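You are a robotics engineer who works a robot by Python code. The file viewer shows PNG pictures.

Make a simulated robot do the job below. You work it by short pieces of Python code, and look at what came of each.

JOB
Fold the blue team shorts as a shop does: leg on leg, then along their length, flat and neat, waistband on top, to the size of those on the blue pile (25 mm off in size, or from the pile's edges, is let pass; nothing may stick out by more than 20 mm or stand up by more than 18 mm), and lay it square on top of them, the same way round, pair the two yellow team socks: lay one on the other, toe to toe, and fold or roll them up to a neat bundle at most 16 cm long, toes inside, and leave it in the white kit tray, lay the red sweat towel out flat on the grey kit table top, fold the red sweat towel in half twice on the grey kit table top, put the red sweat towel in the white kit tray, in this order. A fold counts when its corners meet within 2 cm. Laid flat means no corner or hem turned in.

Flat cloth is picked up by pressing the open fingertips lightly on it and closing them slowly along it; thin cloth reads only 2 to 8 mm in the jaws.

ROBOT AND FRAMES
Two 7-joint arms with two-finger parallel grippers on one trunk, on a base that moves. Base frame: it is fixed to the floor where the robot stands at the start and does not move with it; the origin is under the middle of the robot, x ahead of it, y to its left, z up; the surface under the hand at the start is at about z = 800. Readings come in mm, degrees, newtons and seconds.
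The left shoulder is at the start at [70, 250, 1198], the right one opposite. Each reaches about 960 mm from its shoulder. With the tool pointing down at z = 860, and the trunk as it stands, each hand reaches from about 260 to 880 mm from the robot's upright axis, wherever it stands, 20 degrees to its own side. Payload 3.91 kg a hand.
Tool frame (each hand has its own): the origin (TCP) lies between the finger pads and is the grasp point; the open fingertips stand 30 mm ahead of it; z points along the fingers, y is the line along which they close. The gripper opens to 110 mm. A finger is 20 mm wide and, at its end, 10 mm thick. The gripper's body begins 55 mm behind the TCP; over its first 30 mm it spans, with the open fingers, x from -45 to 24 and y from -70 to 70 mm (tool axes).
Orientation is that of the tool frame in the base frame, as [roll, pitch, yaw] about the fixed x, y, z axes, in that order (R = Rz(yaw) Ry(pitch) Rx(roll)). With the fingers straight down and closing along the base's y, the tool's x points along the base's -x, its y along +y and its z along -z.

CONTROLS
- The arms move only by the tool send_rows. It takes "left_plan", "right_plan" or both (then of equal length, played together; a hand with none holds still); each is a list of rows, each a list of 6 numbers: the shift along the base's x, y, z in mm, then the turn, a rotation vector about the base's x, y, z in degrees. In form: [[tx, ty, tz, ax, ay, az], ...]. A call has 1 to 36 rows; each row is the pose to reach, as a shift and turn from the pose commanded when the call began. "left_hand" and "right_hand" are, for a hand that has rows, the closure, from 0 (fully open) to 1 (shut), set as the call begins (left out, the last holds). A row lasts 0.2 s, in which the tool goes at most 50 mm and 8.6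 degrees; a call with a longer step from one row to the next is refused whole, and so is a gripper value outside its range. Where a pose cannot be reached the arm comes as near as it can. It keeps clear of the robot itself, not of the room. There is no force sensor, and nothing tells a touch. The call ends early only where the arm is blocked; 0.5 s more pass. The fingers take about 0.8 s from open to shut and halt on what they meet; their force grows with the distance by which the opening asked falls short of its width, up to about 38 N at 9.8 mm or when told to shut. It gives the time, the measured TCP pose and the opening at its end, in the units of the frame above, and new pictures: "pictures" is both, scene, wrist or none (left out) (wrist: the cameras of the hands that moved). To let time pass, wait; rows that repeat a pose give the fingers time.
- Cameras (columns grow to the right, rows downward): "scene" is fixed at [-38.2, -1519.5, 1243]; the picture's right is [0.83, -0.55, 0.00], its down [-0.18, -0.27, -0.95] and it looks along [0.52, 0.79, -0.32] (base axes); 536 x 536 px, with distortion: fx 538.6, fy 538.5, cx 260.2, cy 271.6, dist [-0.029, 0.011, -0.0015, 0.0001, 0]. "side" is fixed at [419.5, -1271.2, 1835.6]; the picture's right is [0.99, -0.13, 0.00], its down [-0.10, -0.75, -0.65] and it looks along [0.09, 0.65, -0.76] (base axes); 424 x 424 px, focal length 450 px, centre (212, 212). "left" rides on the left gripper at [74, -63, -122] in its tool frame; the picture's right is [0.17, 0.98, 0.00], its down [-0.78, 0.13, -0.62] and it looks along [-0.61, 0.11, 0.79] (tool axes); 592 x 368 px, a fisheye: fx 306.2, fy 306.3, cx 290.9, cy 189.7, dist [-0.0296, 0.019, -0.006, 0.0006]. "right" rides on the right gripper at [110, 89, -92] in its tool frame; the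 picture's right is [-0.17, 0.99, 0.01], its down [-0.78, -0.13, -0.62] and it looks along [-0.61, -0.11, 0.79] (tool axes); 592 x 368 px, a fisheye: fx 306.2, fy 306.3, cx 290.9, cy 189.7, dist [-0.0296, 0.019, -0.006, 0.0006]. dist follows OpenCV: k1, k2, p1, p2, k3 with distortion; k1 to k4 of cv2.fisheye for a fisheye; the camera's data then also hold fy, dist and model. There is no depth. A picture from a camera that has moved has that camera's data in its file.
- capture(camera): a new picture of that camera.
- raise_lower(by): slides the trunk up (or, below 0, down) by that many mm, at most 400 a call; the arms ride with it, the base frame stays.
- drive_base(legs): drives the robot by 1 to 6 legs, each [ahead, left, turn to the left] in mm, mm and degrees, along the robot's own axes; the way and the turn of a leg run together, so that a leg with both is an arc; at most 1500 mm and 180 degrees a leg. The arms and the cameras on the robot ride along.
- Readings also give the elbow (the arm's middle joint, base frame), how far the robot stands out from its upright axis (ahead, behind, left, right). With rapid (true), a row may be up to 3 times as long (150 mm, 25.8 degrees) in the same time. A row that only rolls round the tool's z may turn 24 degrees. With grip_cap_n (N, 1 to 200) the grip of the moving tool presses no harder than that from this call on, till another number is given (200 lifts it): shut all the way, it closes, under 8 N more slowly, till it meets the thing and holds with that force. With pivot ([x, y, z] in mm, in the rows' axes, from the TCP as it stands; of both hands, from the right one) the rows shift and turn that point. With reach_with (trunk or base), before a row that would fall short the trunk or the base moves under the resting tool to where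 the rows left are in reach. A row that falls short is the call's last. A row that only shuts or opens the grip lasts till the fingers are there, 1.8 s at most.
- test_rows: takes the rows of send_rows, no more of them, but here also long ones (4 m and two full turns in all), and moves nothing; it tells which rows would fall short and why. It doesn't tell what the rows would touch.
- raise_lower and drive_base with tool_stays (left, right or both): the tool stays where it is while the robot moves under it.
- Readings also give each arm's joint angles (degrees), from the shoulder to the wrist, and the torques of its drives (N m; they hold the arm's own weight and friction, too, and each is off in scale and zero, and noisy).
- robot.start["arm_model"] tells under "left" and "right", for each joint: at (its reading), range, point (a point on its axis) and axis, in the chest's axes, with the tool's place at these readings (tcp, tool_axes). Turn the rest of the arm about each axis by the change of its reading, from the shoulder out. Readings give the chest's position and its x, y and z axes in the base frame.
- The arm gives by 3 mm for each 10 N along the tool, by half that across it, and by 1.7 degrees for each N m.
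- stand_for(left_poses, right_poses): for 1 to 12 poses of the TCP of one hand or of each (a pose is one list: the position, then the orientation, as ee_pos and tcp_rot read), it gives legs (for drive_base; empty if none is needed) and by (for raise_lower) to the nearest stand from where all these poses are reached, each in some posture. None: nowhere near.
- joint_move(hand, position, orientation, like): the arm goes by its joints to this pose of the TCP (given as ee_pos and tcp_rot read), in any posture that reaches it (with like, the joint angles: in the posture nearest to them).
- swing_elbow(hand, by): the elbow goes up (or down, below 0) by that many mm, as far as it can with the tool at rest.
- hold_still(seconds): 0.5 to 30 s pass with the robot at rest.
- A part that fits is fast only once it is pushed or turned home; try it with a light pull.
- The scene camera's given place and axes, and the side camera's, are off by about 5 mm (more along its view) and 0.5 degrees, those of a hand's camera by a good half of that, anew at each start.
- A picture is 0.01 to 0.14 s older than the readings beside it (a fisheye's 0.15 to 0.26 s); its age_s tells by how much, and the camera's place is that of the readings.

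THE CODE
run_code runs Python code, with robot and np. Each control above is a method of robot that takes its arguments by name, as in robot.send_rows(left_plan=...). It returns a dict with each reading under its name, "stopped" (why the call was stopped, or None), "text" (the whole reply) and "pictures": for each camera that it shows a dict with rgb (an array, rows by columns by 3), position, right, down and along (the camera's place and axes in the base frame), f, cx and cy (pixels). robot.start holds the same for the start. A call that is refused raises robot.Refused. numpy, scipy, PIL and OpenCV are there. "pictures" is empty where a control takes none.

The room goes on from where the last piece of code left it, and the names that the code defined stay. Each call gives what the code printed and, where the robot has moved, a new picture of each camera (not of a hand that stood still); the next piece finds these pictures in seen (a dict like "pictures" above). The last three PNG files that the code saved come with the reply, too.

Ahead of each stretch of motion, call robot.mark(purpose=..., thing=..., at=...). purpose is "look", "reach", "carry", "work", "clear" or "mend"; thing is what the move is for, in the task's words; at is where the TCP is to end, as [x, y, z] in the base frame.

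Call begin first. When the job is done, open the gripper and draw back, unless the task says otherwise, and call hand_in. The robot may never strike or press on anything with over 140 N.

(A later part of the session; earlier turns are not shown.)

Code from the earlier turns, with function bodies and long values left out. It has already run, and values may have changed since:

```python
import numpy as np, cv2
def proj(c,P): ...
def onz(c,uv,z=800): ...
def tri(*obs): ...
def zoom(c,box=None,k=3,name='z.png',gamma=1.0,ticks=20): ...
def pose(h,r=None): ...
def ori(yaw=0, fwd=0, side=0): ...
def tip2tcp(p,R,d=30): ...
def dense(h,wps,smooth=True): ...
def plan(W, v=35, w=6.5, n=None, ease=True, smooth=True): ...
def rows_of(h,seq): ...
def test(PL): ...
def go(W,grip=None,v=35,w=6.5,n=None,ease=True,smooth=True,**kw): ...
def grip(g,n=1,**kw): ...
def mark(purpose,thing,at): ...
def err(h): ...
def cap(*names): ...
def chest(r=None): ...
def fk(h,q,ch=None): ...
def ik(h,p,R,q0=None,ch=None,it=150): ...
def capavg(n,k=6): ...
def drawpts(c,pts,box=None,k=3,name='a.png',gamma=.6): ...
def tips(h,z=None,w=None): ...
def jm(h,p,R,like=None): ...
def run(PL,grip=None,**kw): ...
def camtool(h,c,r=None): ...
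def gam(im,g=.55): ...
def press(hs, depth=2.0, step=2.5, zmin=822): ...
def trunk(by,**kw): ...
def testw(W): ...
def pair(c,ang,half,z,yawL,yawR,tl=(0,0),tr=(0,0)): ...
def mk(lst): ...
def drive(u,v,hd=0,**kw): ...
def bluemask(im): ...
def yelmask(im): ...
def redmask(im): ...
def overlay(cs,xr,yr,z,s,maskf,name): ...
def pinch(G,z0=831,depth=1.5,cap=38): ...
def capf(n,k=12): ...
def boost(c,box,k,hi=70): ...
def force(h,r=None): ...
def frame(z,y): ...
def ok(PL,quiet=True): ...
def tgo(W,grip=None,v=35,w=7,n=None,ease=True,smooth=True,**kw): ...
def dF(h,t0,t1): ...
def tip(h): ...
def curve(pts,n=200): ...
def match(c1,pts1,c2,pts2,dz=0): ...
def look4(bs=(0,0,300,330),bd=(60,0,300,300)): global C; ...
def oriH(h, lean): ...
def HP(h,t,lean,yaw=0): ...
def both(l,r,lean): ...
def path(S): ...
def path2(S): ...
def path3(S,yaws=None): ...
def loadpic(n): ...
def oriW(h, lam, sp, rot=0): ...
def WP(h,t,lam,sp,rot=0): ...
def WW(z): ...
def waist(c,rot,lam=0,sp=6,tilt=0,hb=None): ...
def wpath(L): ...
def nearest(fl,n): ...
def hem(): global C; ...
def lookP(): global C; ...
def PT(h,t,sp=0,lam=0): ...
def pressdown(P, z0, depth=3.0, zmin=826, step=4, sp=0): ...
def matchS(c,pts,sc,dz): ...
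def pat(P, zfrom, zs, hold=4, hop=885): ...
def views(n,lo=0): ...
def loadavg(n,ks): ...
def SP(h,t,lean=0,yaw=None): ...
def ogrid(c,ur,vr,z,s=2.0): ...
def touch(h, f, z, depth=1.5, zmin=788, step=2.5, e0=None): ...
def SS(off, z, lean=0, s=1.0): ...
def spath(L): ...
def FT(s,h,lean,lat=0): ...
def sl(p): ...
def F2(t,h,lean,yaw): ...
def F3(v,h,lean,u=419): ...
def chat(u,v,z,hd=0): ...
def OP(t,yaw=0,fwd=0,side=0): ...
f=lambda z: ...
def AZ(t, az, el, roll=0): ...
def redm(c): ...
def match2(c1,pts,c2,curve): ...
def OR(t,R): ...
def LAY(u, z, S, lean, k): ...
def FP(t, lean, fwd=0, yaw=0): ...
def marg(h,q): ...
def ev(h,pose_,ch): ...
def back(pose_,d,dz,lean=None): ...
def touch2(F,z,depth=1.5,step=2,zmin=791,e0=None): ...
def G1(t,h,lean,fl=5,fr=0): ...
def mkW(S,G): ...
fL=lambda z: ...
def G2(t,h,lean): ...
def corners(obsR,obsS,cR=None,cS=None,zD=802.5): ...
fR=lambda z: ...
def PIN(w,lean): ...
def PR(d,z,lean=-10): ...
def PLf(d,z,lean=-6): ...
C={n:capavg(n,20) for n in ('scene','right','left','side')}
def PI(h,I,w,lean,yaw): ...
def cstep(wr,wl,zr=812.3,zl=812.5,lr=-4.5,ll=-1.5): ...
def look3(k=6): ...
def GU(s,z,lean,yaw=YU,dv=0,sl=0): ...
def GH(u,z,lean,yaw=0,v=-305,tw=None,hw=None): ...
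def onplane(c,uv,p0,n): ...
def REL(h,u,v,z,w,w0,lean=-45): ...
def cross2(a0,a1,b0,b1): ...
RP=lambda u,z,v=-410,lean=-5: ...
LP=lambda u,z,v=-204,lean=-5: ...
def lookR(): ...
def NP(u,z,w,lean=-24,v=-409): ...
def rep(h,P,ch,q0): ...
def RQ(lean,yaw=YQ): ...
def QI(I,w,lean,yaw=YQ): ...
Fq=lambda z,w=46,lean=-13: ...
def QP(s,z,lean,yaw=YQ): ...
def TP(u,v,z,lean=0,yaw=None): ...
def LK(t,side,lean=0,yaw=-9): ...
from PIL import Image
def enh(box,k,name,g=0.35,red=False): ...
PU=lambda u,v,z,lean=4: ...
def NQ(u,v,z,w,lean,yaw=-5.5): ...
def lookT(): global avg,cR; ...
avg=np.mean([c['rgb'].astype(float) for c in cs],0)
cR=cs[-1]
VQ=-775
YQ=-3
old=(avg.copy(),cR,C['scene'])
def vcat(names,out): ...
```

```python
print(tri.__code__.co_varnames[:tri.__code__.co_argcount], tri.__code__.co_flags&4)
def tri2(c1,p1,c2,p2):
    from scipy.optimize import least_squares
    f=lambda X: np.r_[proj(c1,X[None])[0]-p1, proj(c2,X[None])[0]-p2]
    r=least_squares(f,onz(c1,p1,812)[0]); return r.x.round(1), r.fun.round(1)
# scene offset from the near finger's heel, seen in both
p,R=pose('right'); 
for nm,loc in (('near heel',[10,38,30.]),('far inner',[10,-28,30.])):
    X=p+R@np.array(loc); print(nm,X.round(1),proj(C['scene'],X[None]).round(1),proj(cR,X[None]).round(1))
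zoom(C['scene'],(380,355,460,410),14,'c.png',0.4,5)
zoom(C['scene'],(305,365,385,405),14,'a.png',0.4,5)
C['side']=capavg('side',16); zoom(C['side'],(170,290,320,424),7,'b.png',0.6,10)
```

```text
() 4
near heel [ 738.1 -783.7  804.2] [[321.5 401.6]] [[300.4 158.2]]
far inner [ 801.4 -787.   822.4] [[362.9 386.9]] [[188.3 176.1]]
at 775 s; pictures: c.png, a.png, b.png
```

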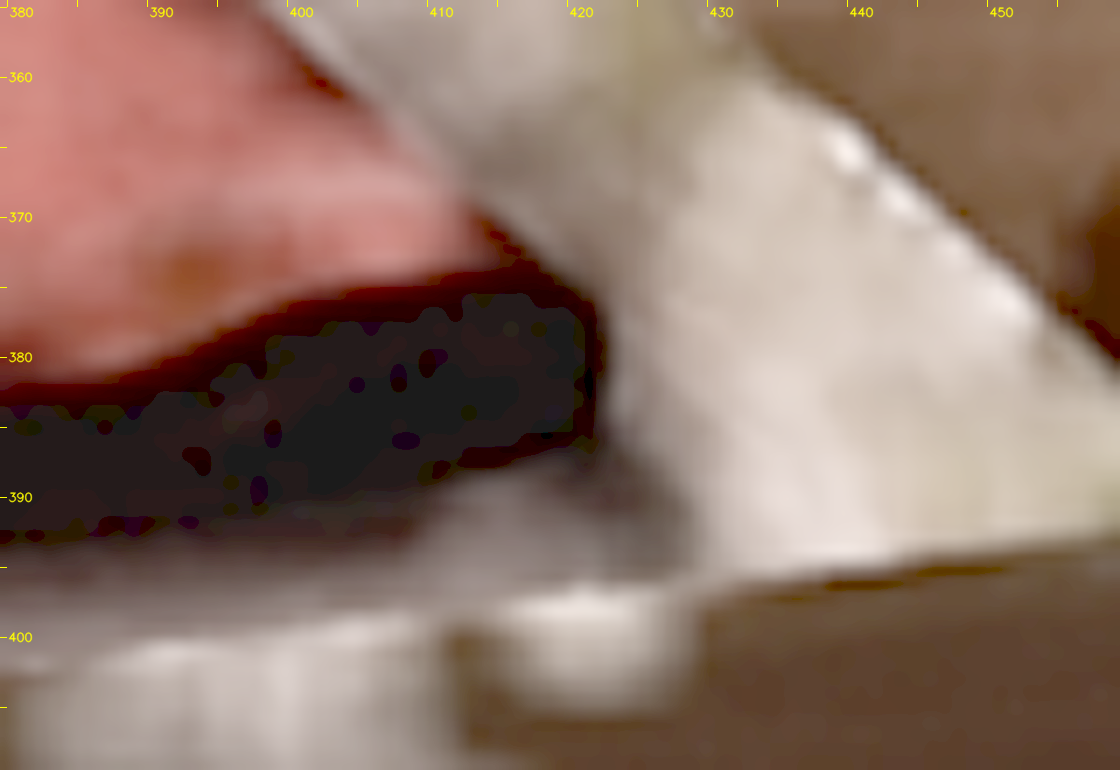

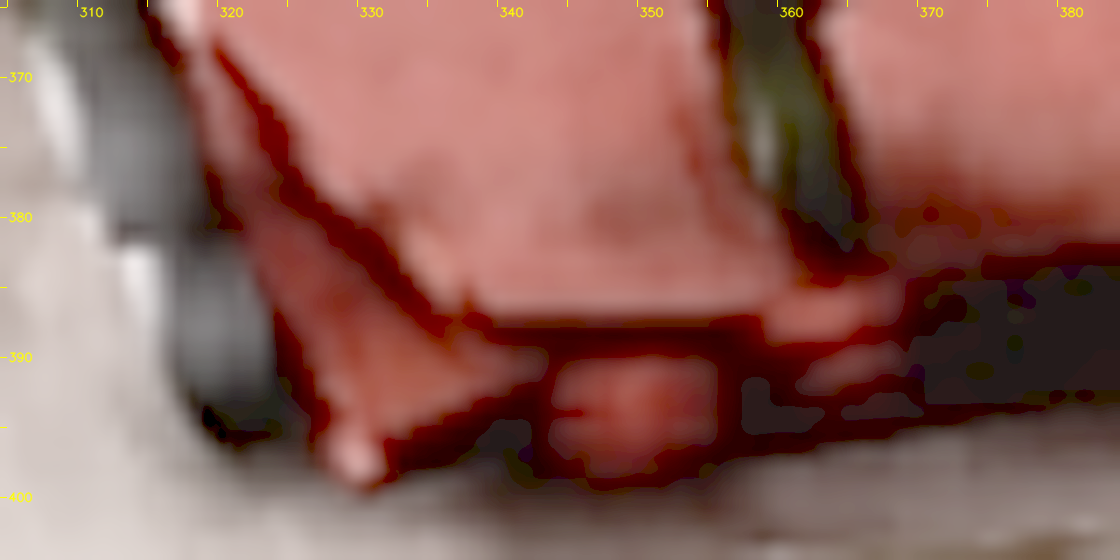

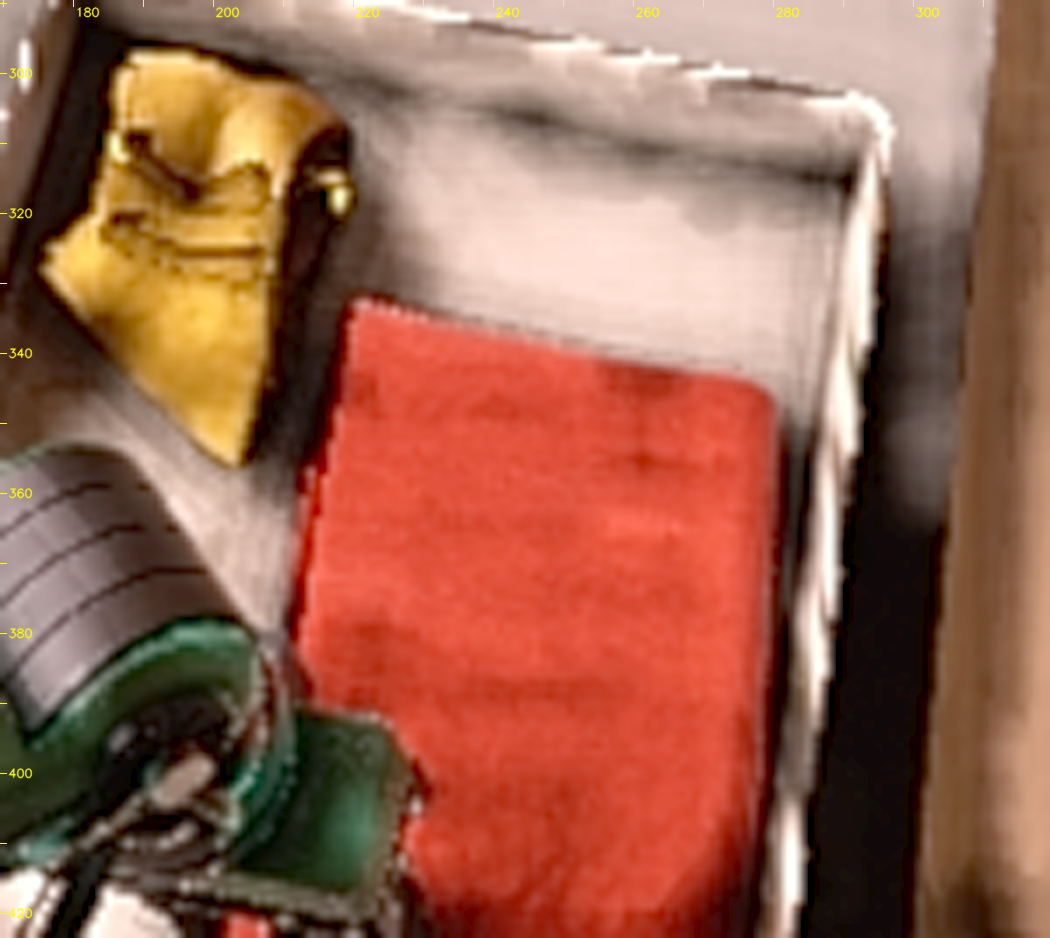

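```python
YQ=-1.5
mark('mend','red sweat towel',[783,-776,824])
W={'right':[NQ(753,VQ,806.9,48,-17,-3),NQ(757,VQ,808.6,48,-27,-2),NQ(764,VQ,810.2,48,-36,YQ)]}
tgo(W,grip={'right':48},v=4,w=3)
lookT(); print(tip('right'),err('right'))
enh((80,90,330,240),4,'a.png',0.4)
```

```text
cam [ 661. -869.  910.]
[ 783.4 -775.5  824.3] [-1.1  0.5 -0.4]
at 777 s; pictures: scene, right, side, c.png, a.png
```

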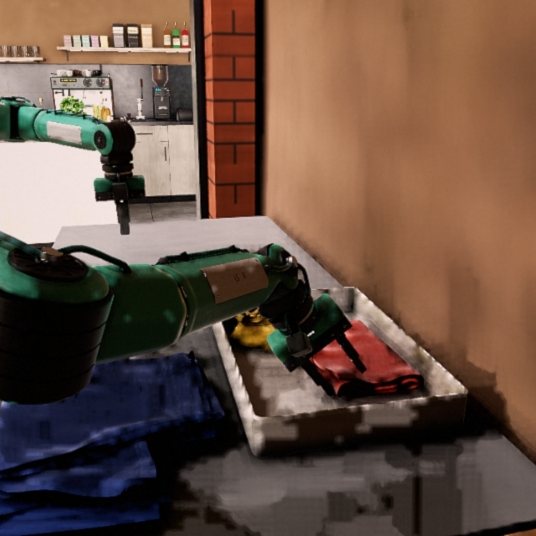

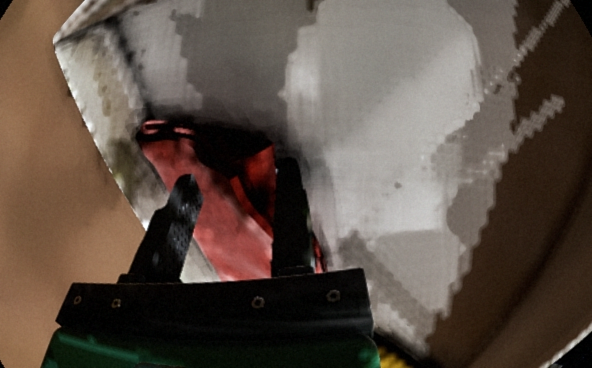

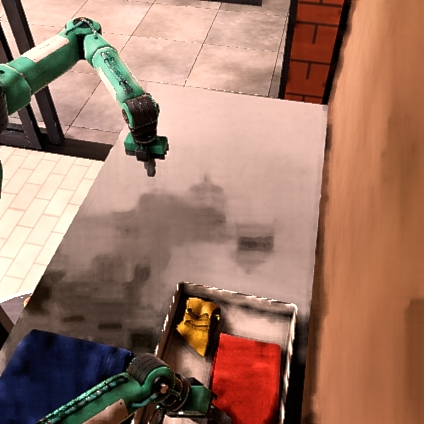

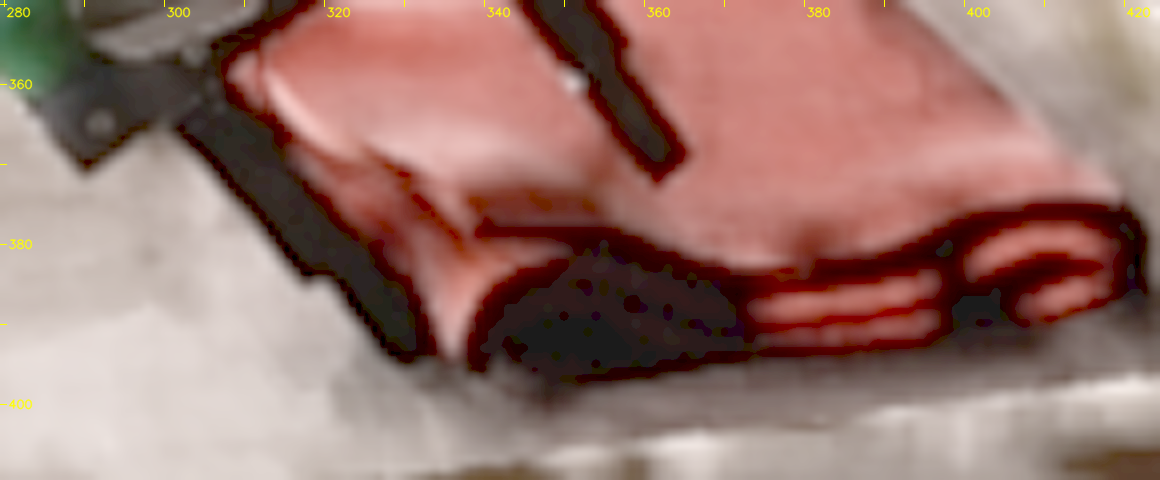

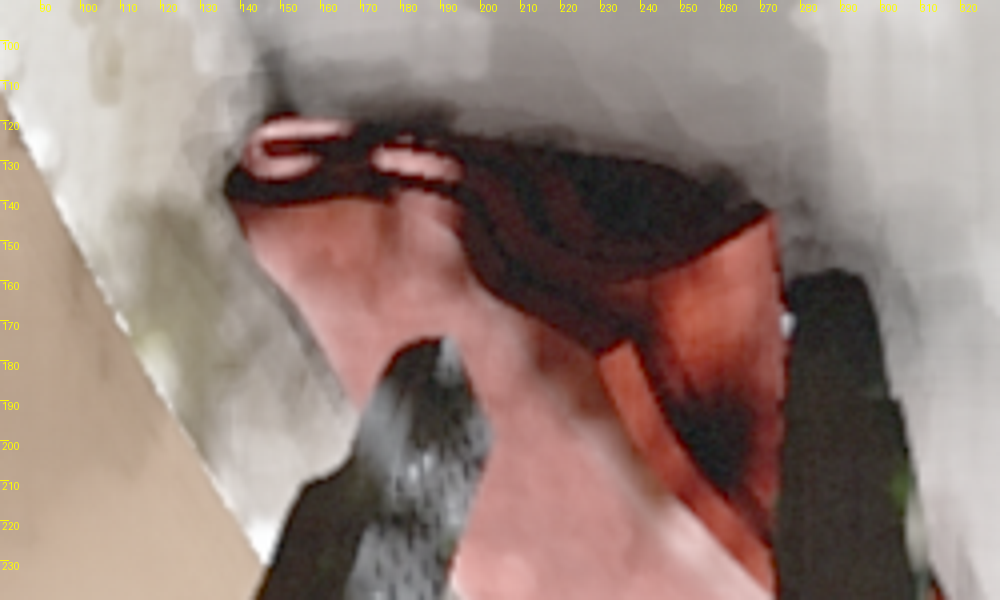

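```python
mark('mend','red sweat towel',[767,-776,814])
tgo({'right':[NQ(752,VQ,809.6,48,-30,YQ),NQ(750,VQ,806.9,48,-17,YQ)]},v=5,w=4)
lookT(); print(tip('right'),err('right'))
enh((180,130,300,195),10,'b.png',0.35)
```

```text
cam [ 685. -871.  934.]
[ 772.9 -775.6  813.9] [-0.1  0.4  0.7]
at 779 s; pictures: scene, right, side, a.png, c.png, b.png
```

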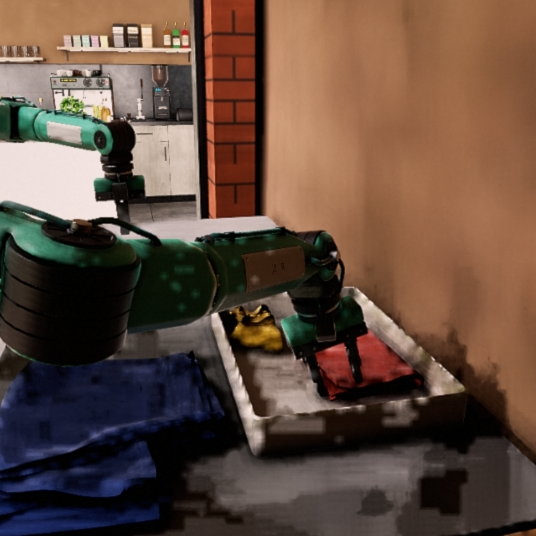

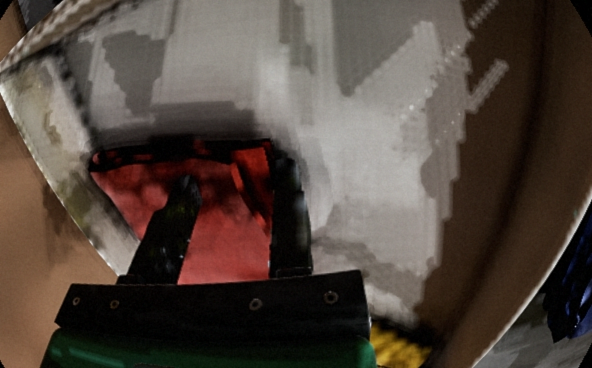

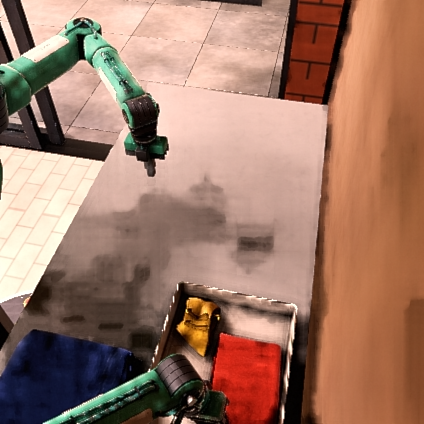

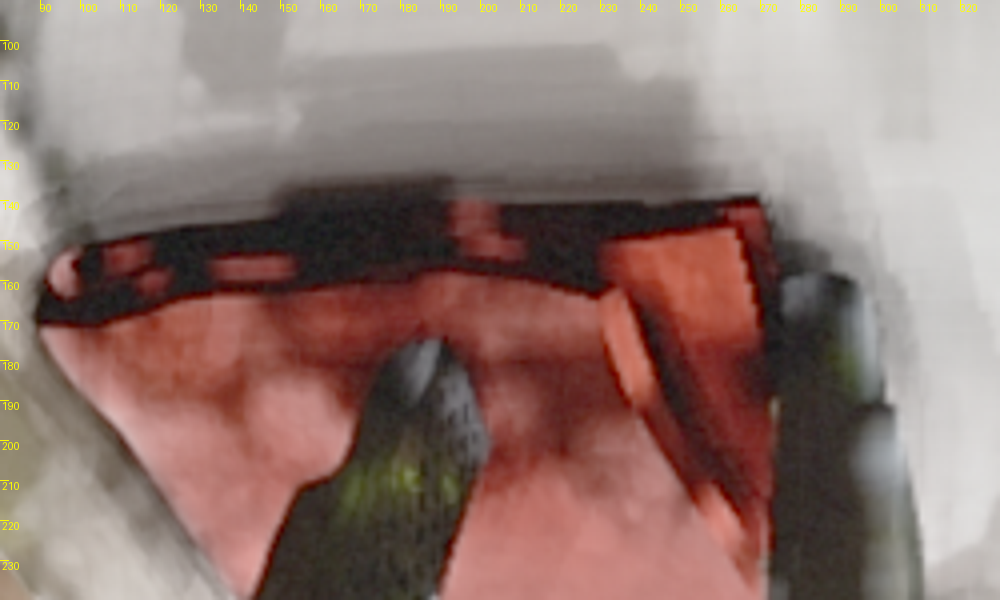

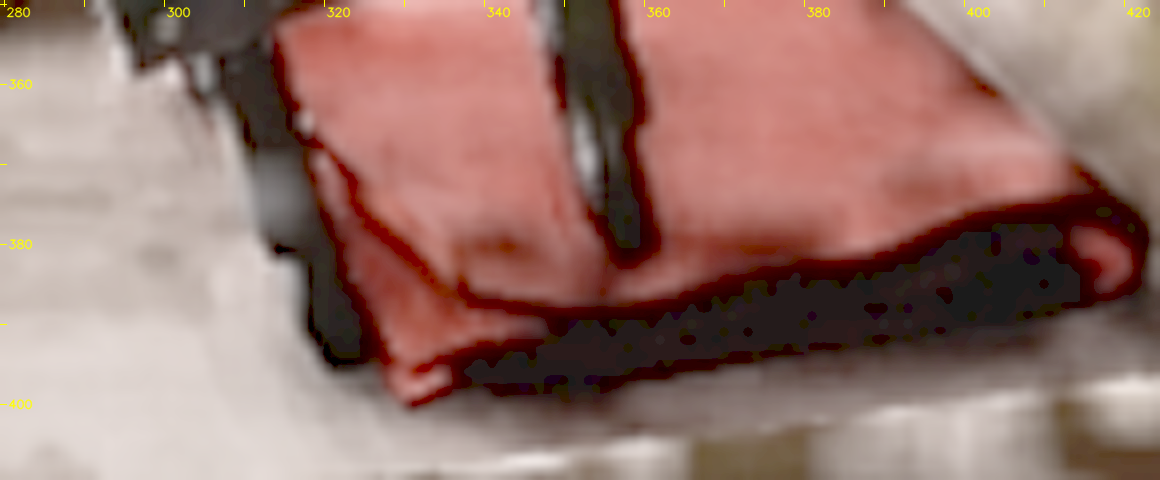

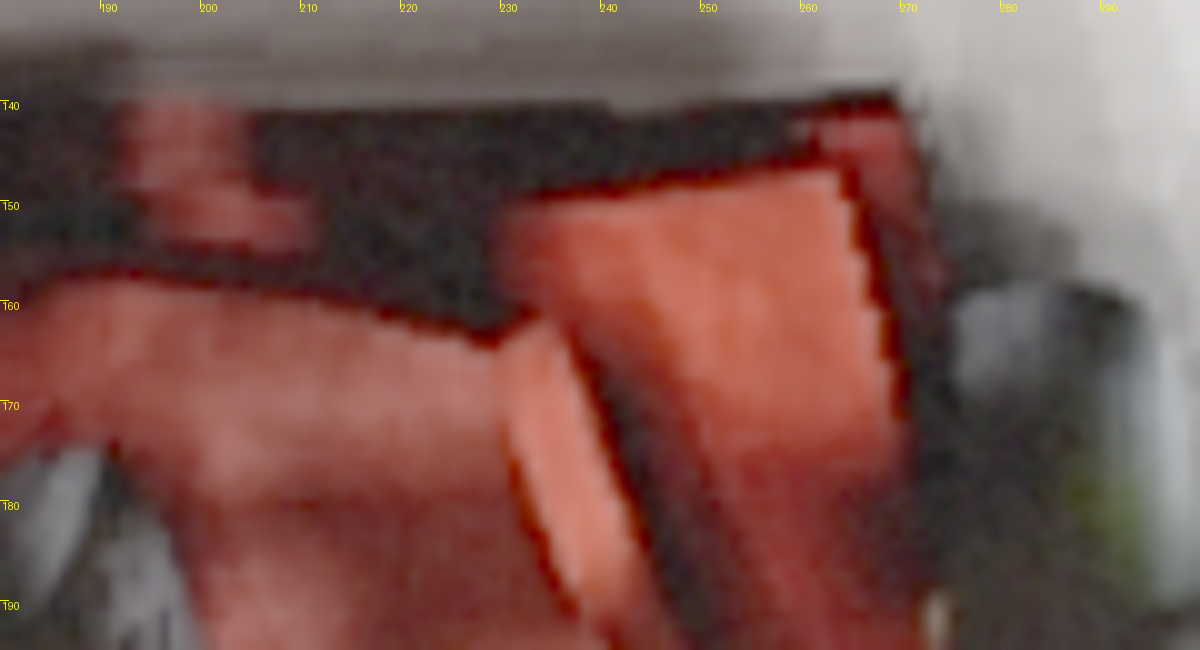

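```python
def meas(A,D,Cc,zc=818):
    a=onz(cR,A,805)[0]; d=onz(cR,D,804)[0]; c=onz(cR,Cc,zc)[0]; print('A',a.round(1),'D',d.round(1),'C',c.round(1),'D-A',(d-a).round(1),'C-A',(c-a).round(1))
meas((269.5,139),(241,140),(235,162))
tgo({'right':[NQ(750,VQ,807.2,42,-19,YQ)]},grip={'right':42},n=1)
tgo({'right':[NQ(750,VQ,807.6,36,-21.5,YQ)]},grip={'right':36},n=1)
lookT(); print(tip('right'),err('right'))
enh((180,130,300,195),10,'b.png',0.35)
```

```text
A [ 750.8 -797.3  805. ] D [ 768.7 -797.   804. ] C [ 767.6 -791.7  818. ] D-A [17.9  0.4 -1. ] C-A [16.8  5.7 13. ]
cam [ 670. -870.  928.]
[ 766.7 -775.4  814.2] [0.1 0.5 0.4]
at 780 s; pictures: scene, right, side, a.png, c.png, b.png
```

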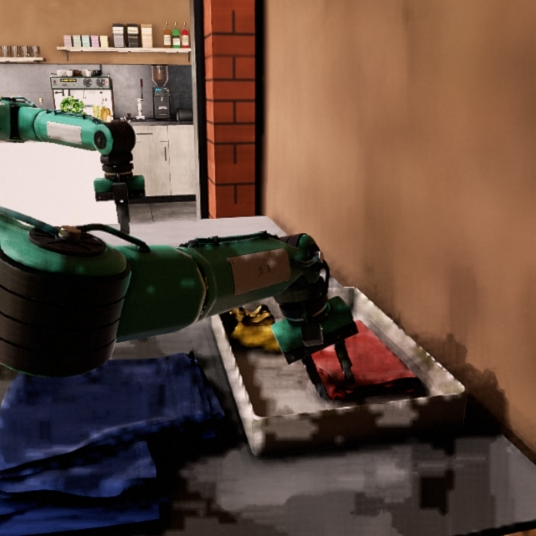

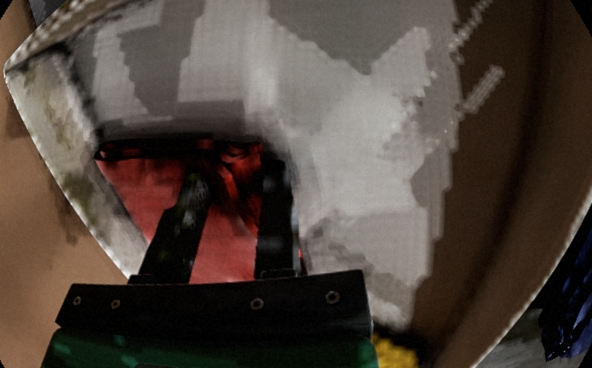

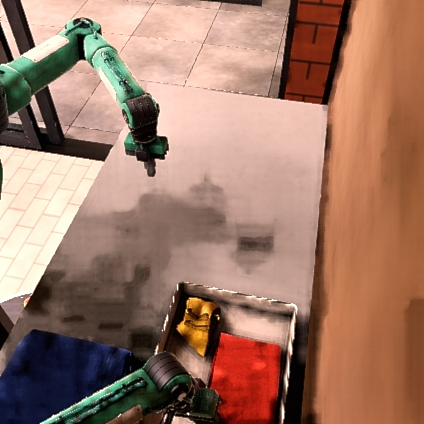

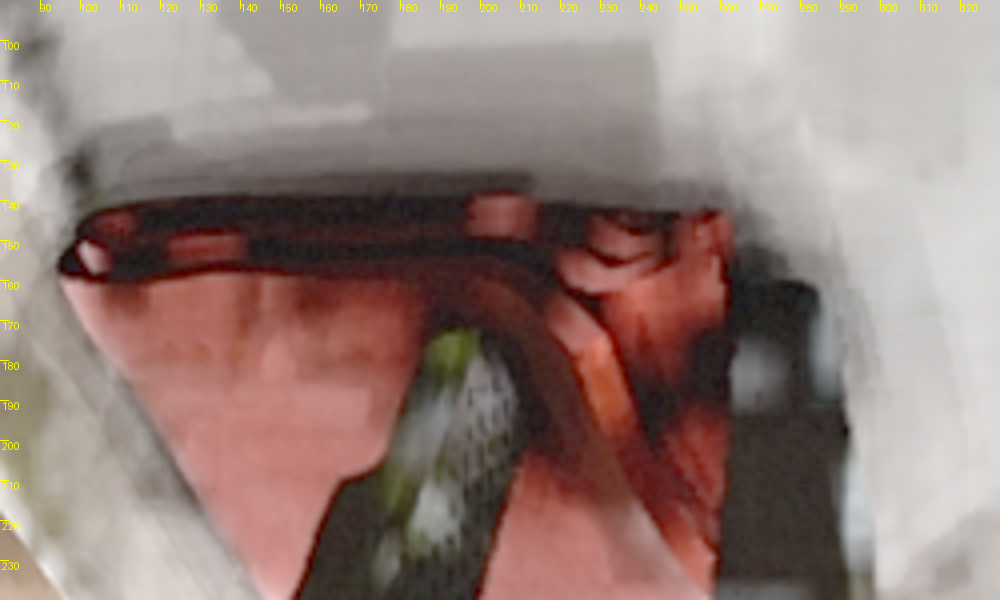

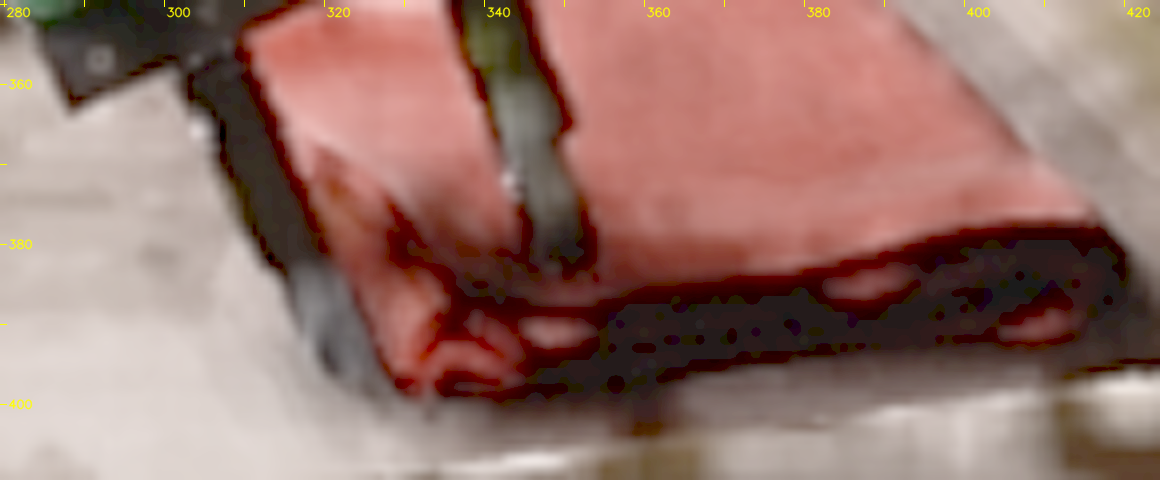

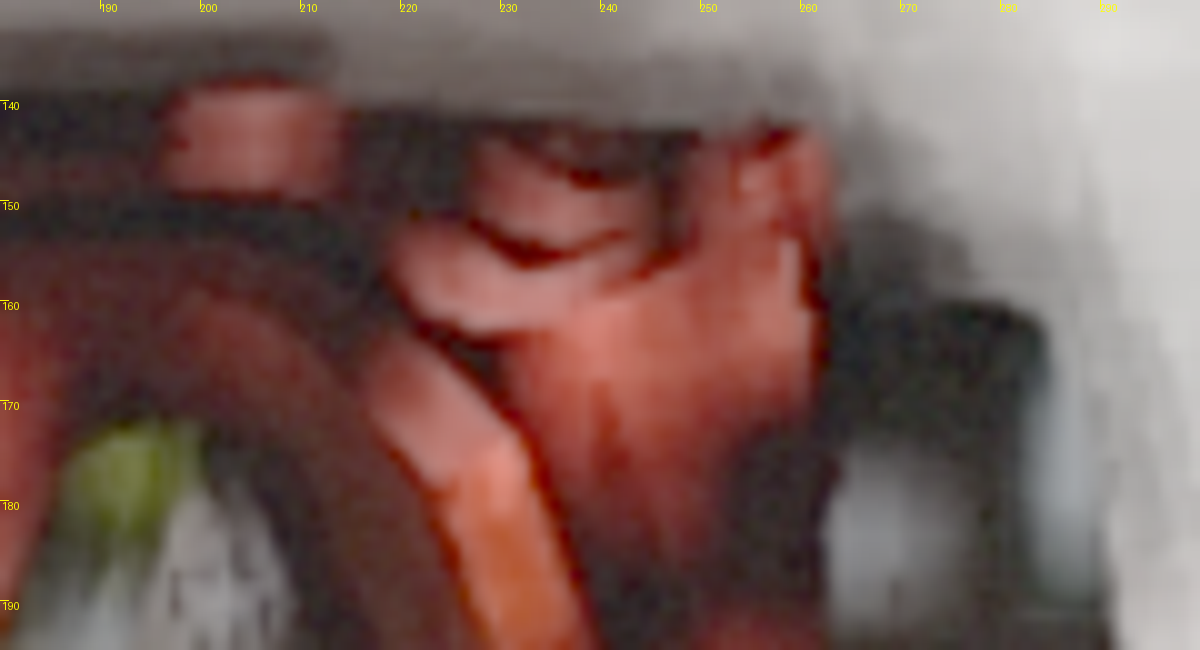

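```python
YQ=-3; VQ=-779
mark('mend','red sweat towel',[750,-779,826])
tgo({'right':[NQ(740,-776,808,36,-21.5,-2),NQ(739,-777,813,36,-24,YQ)]},v=5)
tgo({'right':[NQ(743,VQ,821,18,-28,YQ)]},grip={'right':18},n=2)
lookT(); print(tip('right'),err('right'))
enh((180,120,300,195),10,'b.png',0.35)
```

```text
cam [ 639. -871.  927.]
[ 750.9 -779.4  825.2] [-0.5  1.  -0. ]
at 783 s; pictures: scene, right, side, a.png, c.png, b.png
```

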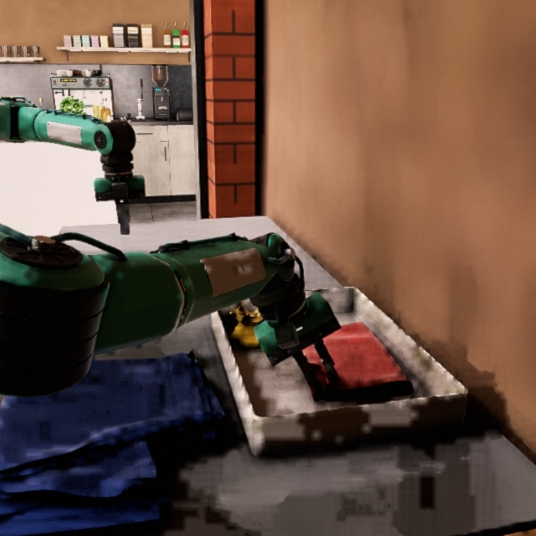

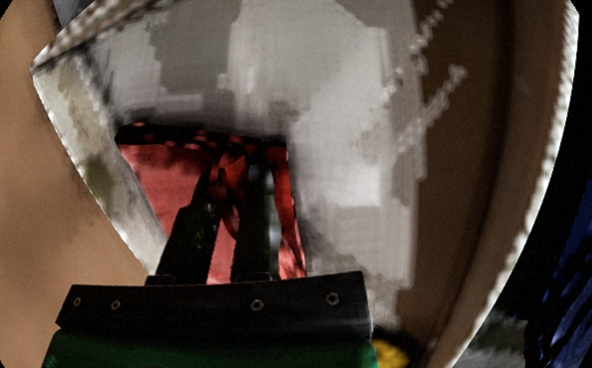

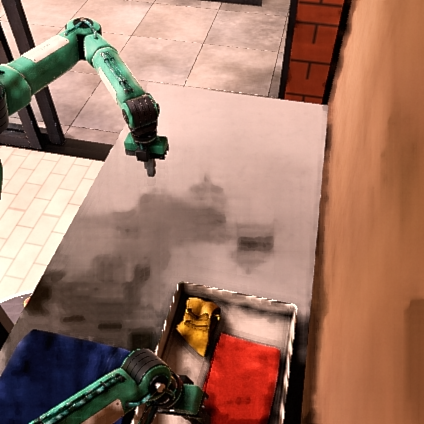

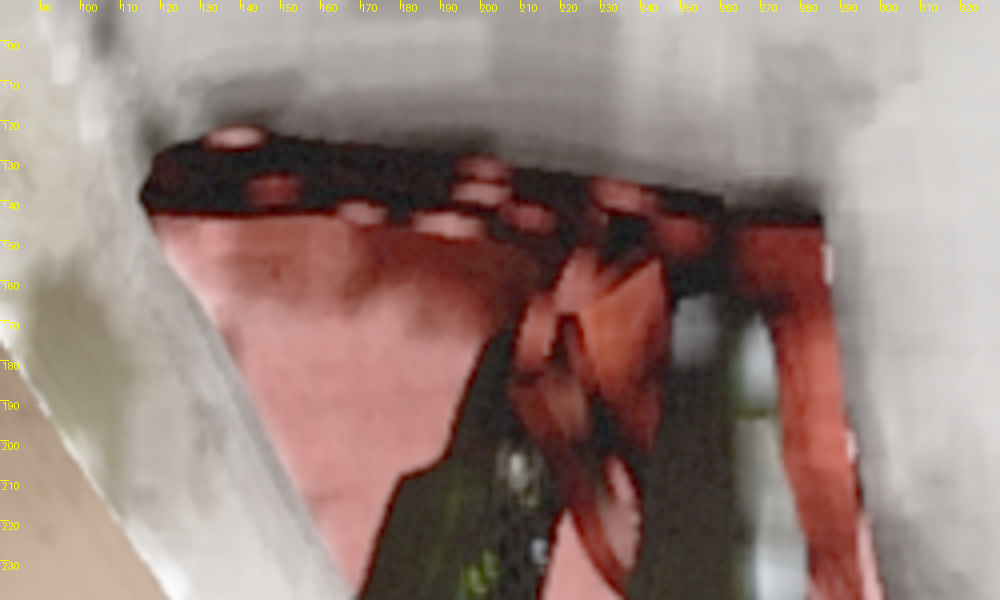

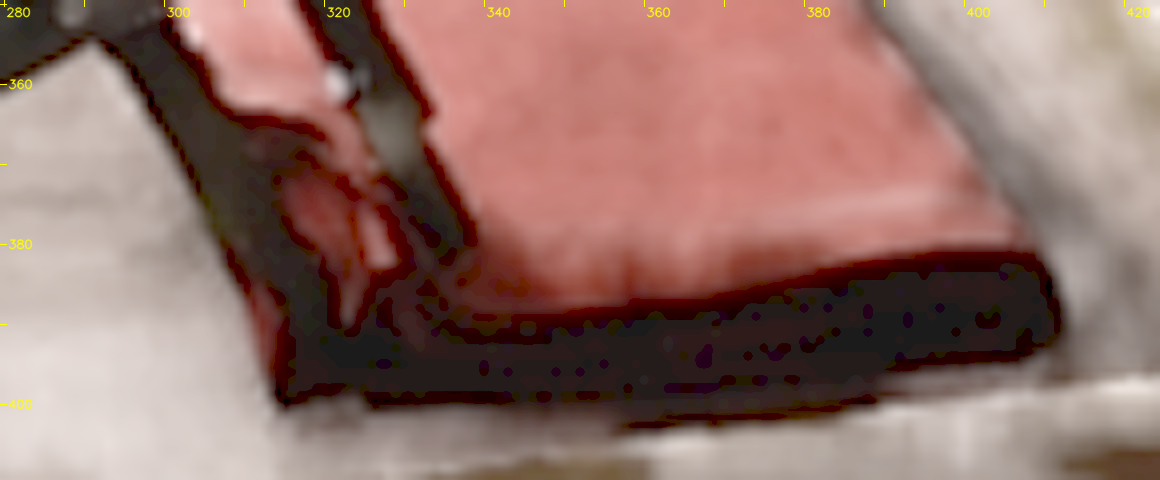

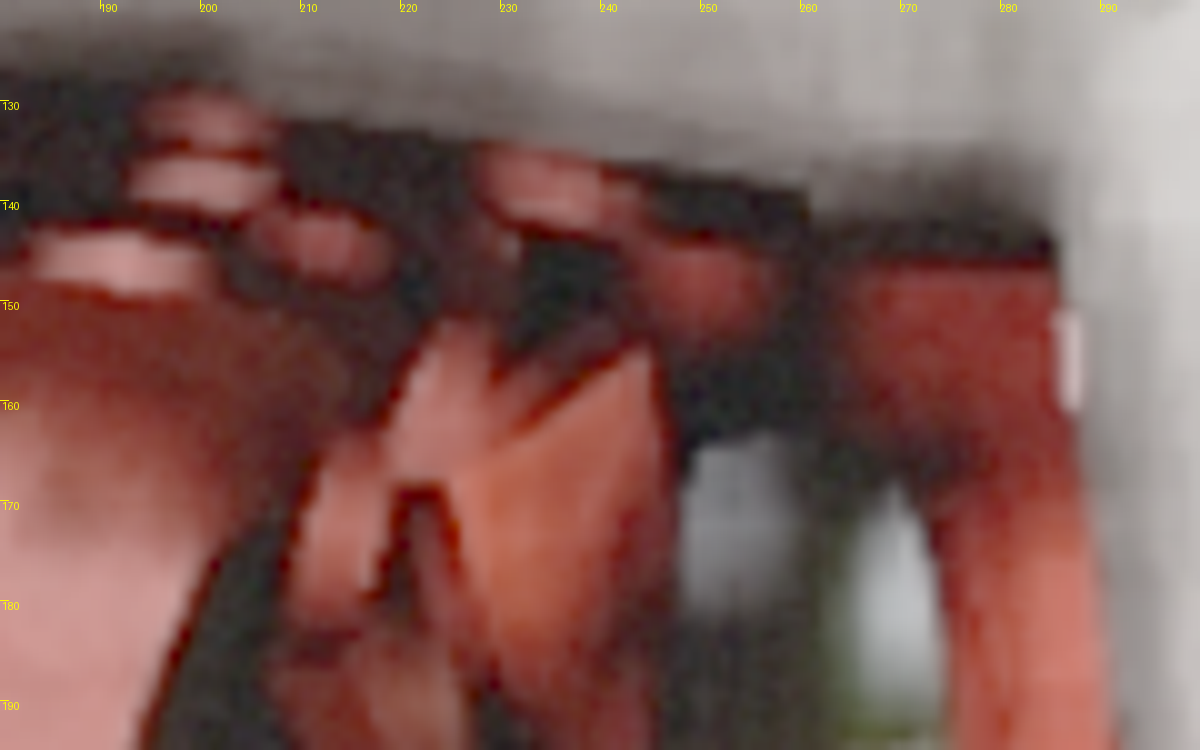

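```python
meas((285.5,143),(261,139),(212,178),830)
tgo({'right':[NQ(731,VQ,828,36,-28,YQ),NQ(728,VQ,840,36,-26,YQ)]},grip={'right':36},n=4)
lookT(); print(tip('right'),err('right'))
enh((180,100,300,175),10,'b.png',0.35)
```

```text
A [ 726.6 -794.5  805. ] D [ 743.4 -795.7  804. ] C [ 766.6 -783.4  830. ] D-A [16.9 -1.2 -1. ] C-A [40.  11.1 25. ]
cam [ 635. -873.  951.]
[ 744.2 -779.8  847.9] [0.1 0.3 0.2]
at 784 s; pictures: scene, right, side, a.png, c.png, b.png
```

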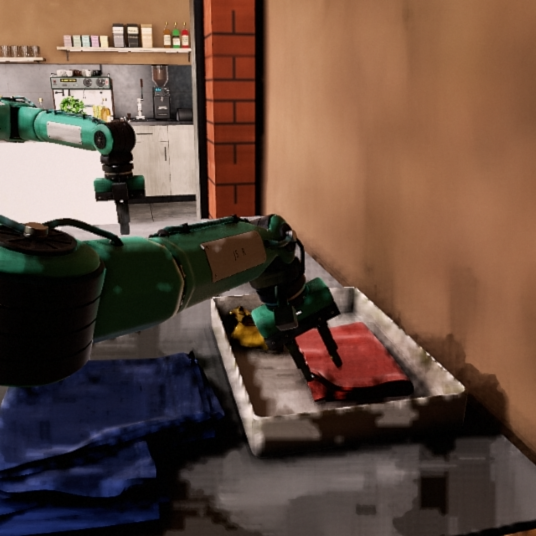

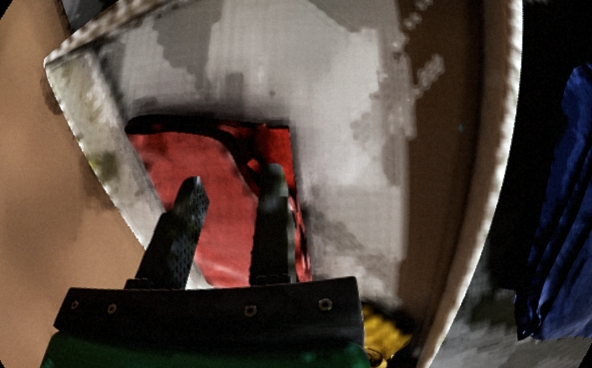

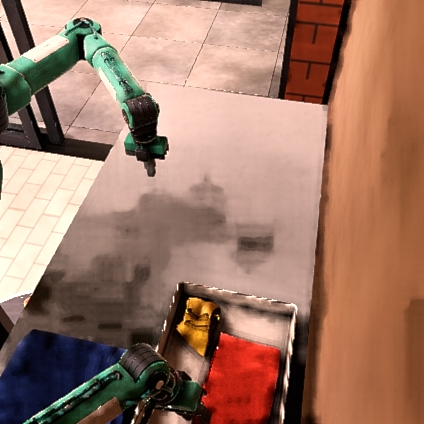

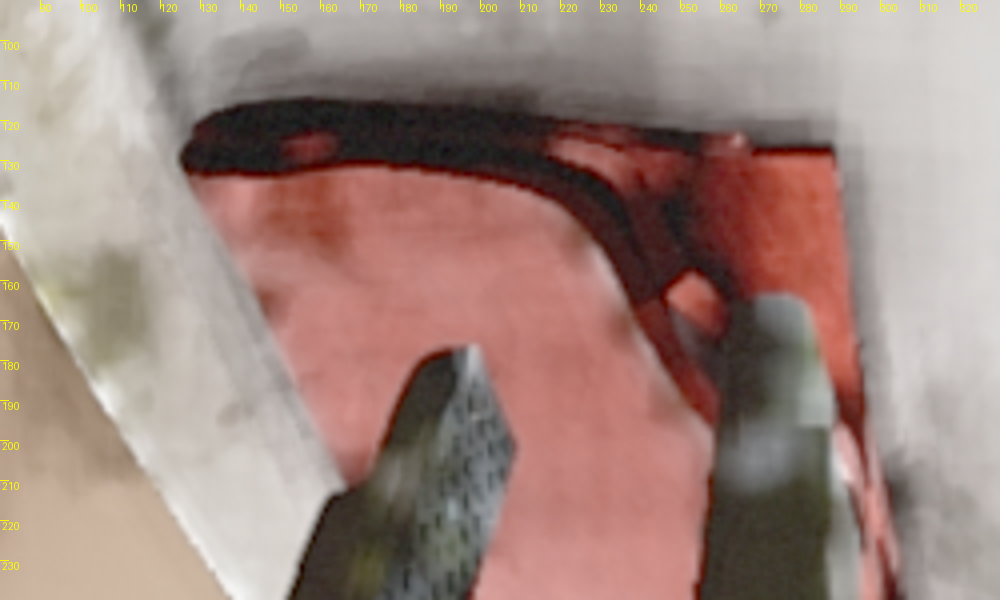

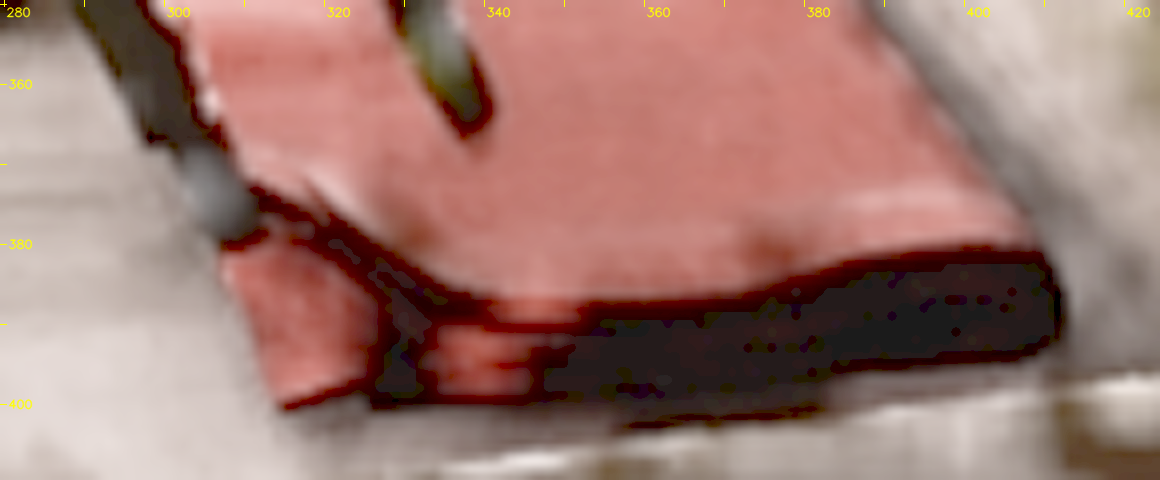

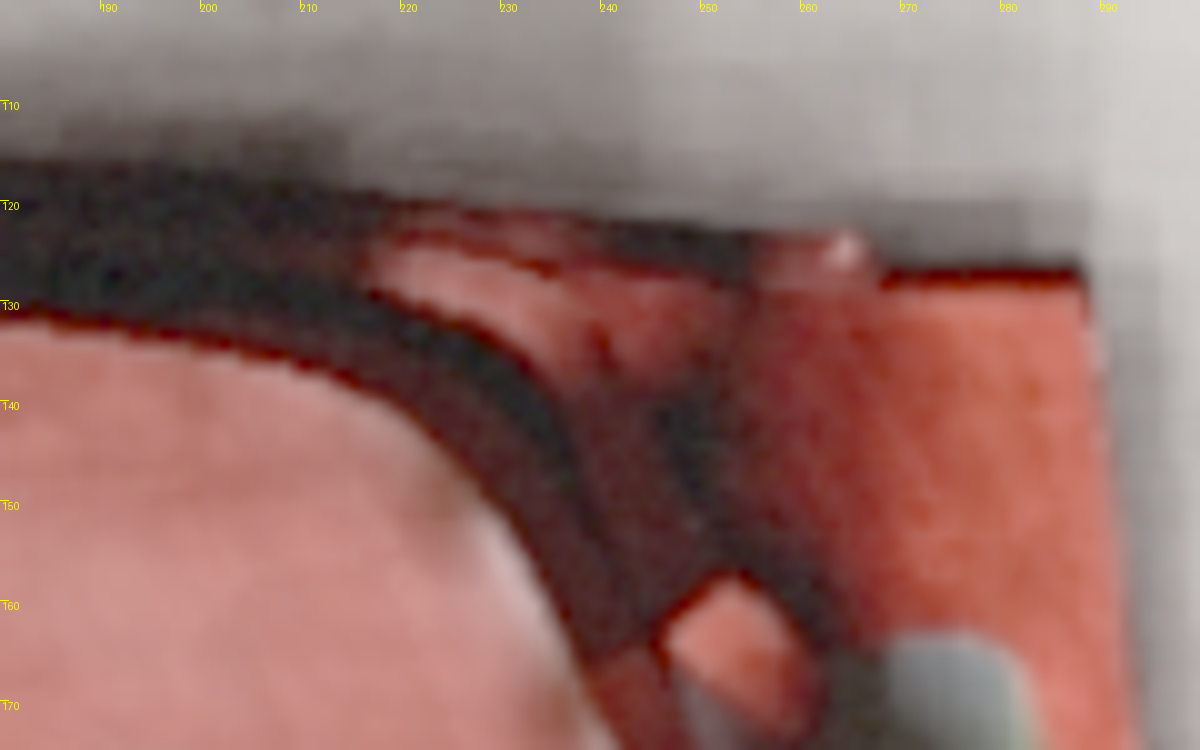

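```python
tgo({'right':[NQ(712,VQ,834,36,-22,YQ)]},v=6)
lookT(); print(tip('right'),err('right'))
enh((160,100,280,175),10,'b.png',0.35)
```

```text
cam [ 627. -873.  952.]
[ 728.7 -779.9  840.7] [-0.6  0.4 -0.2]
at 785 s; pictures: scene, right, side, a.png, c.png, b.png
```

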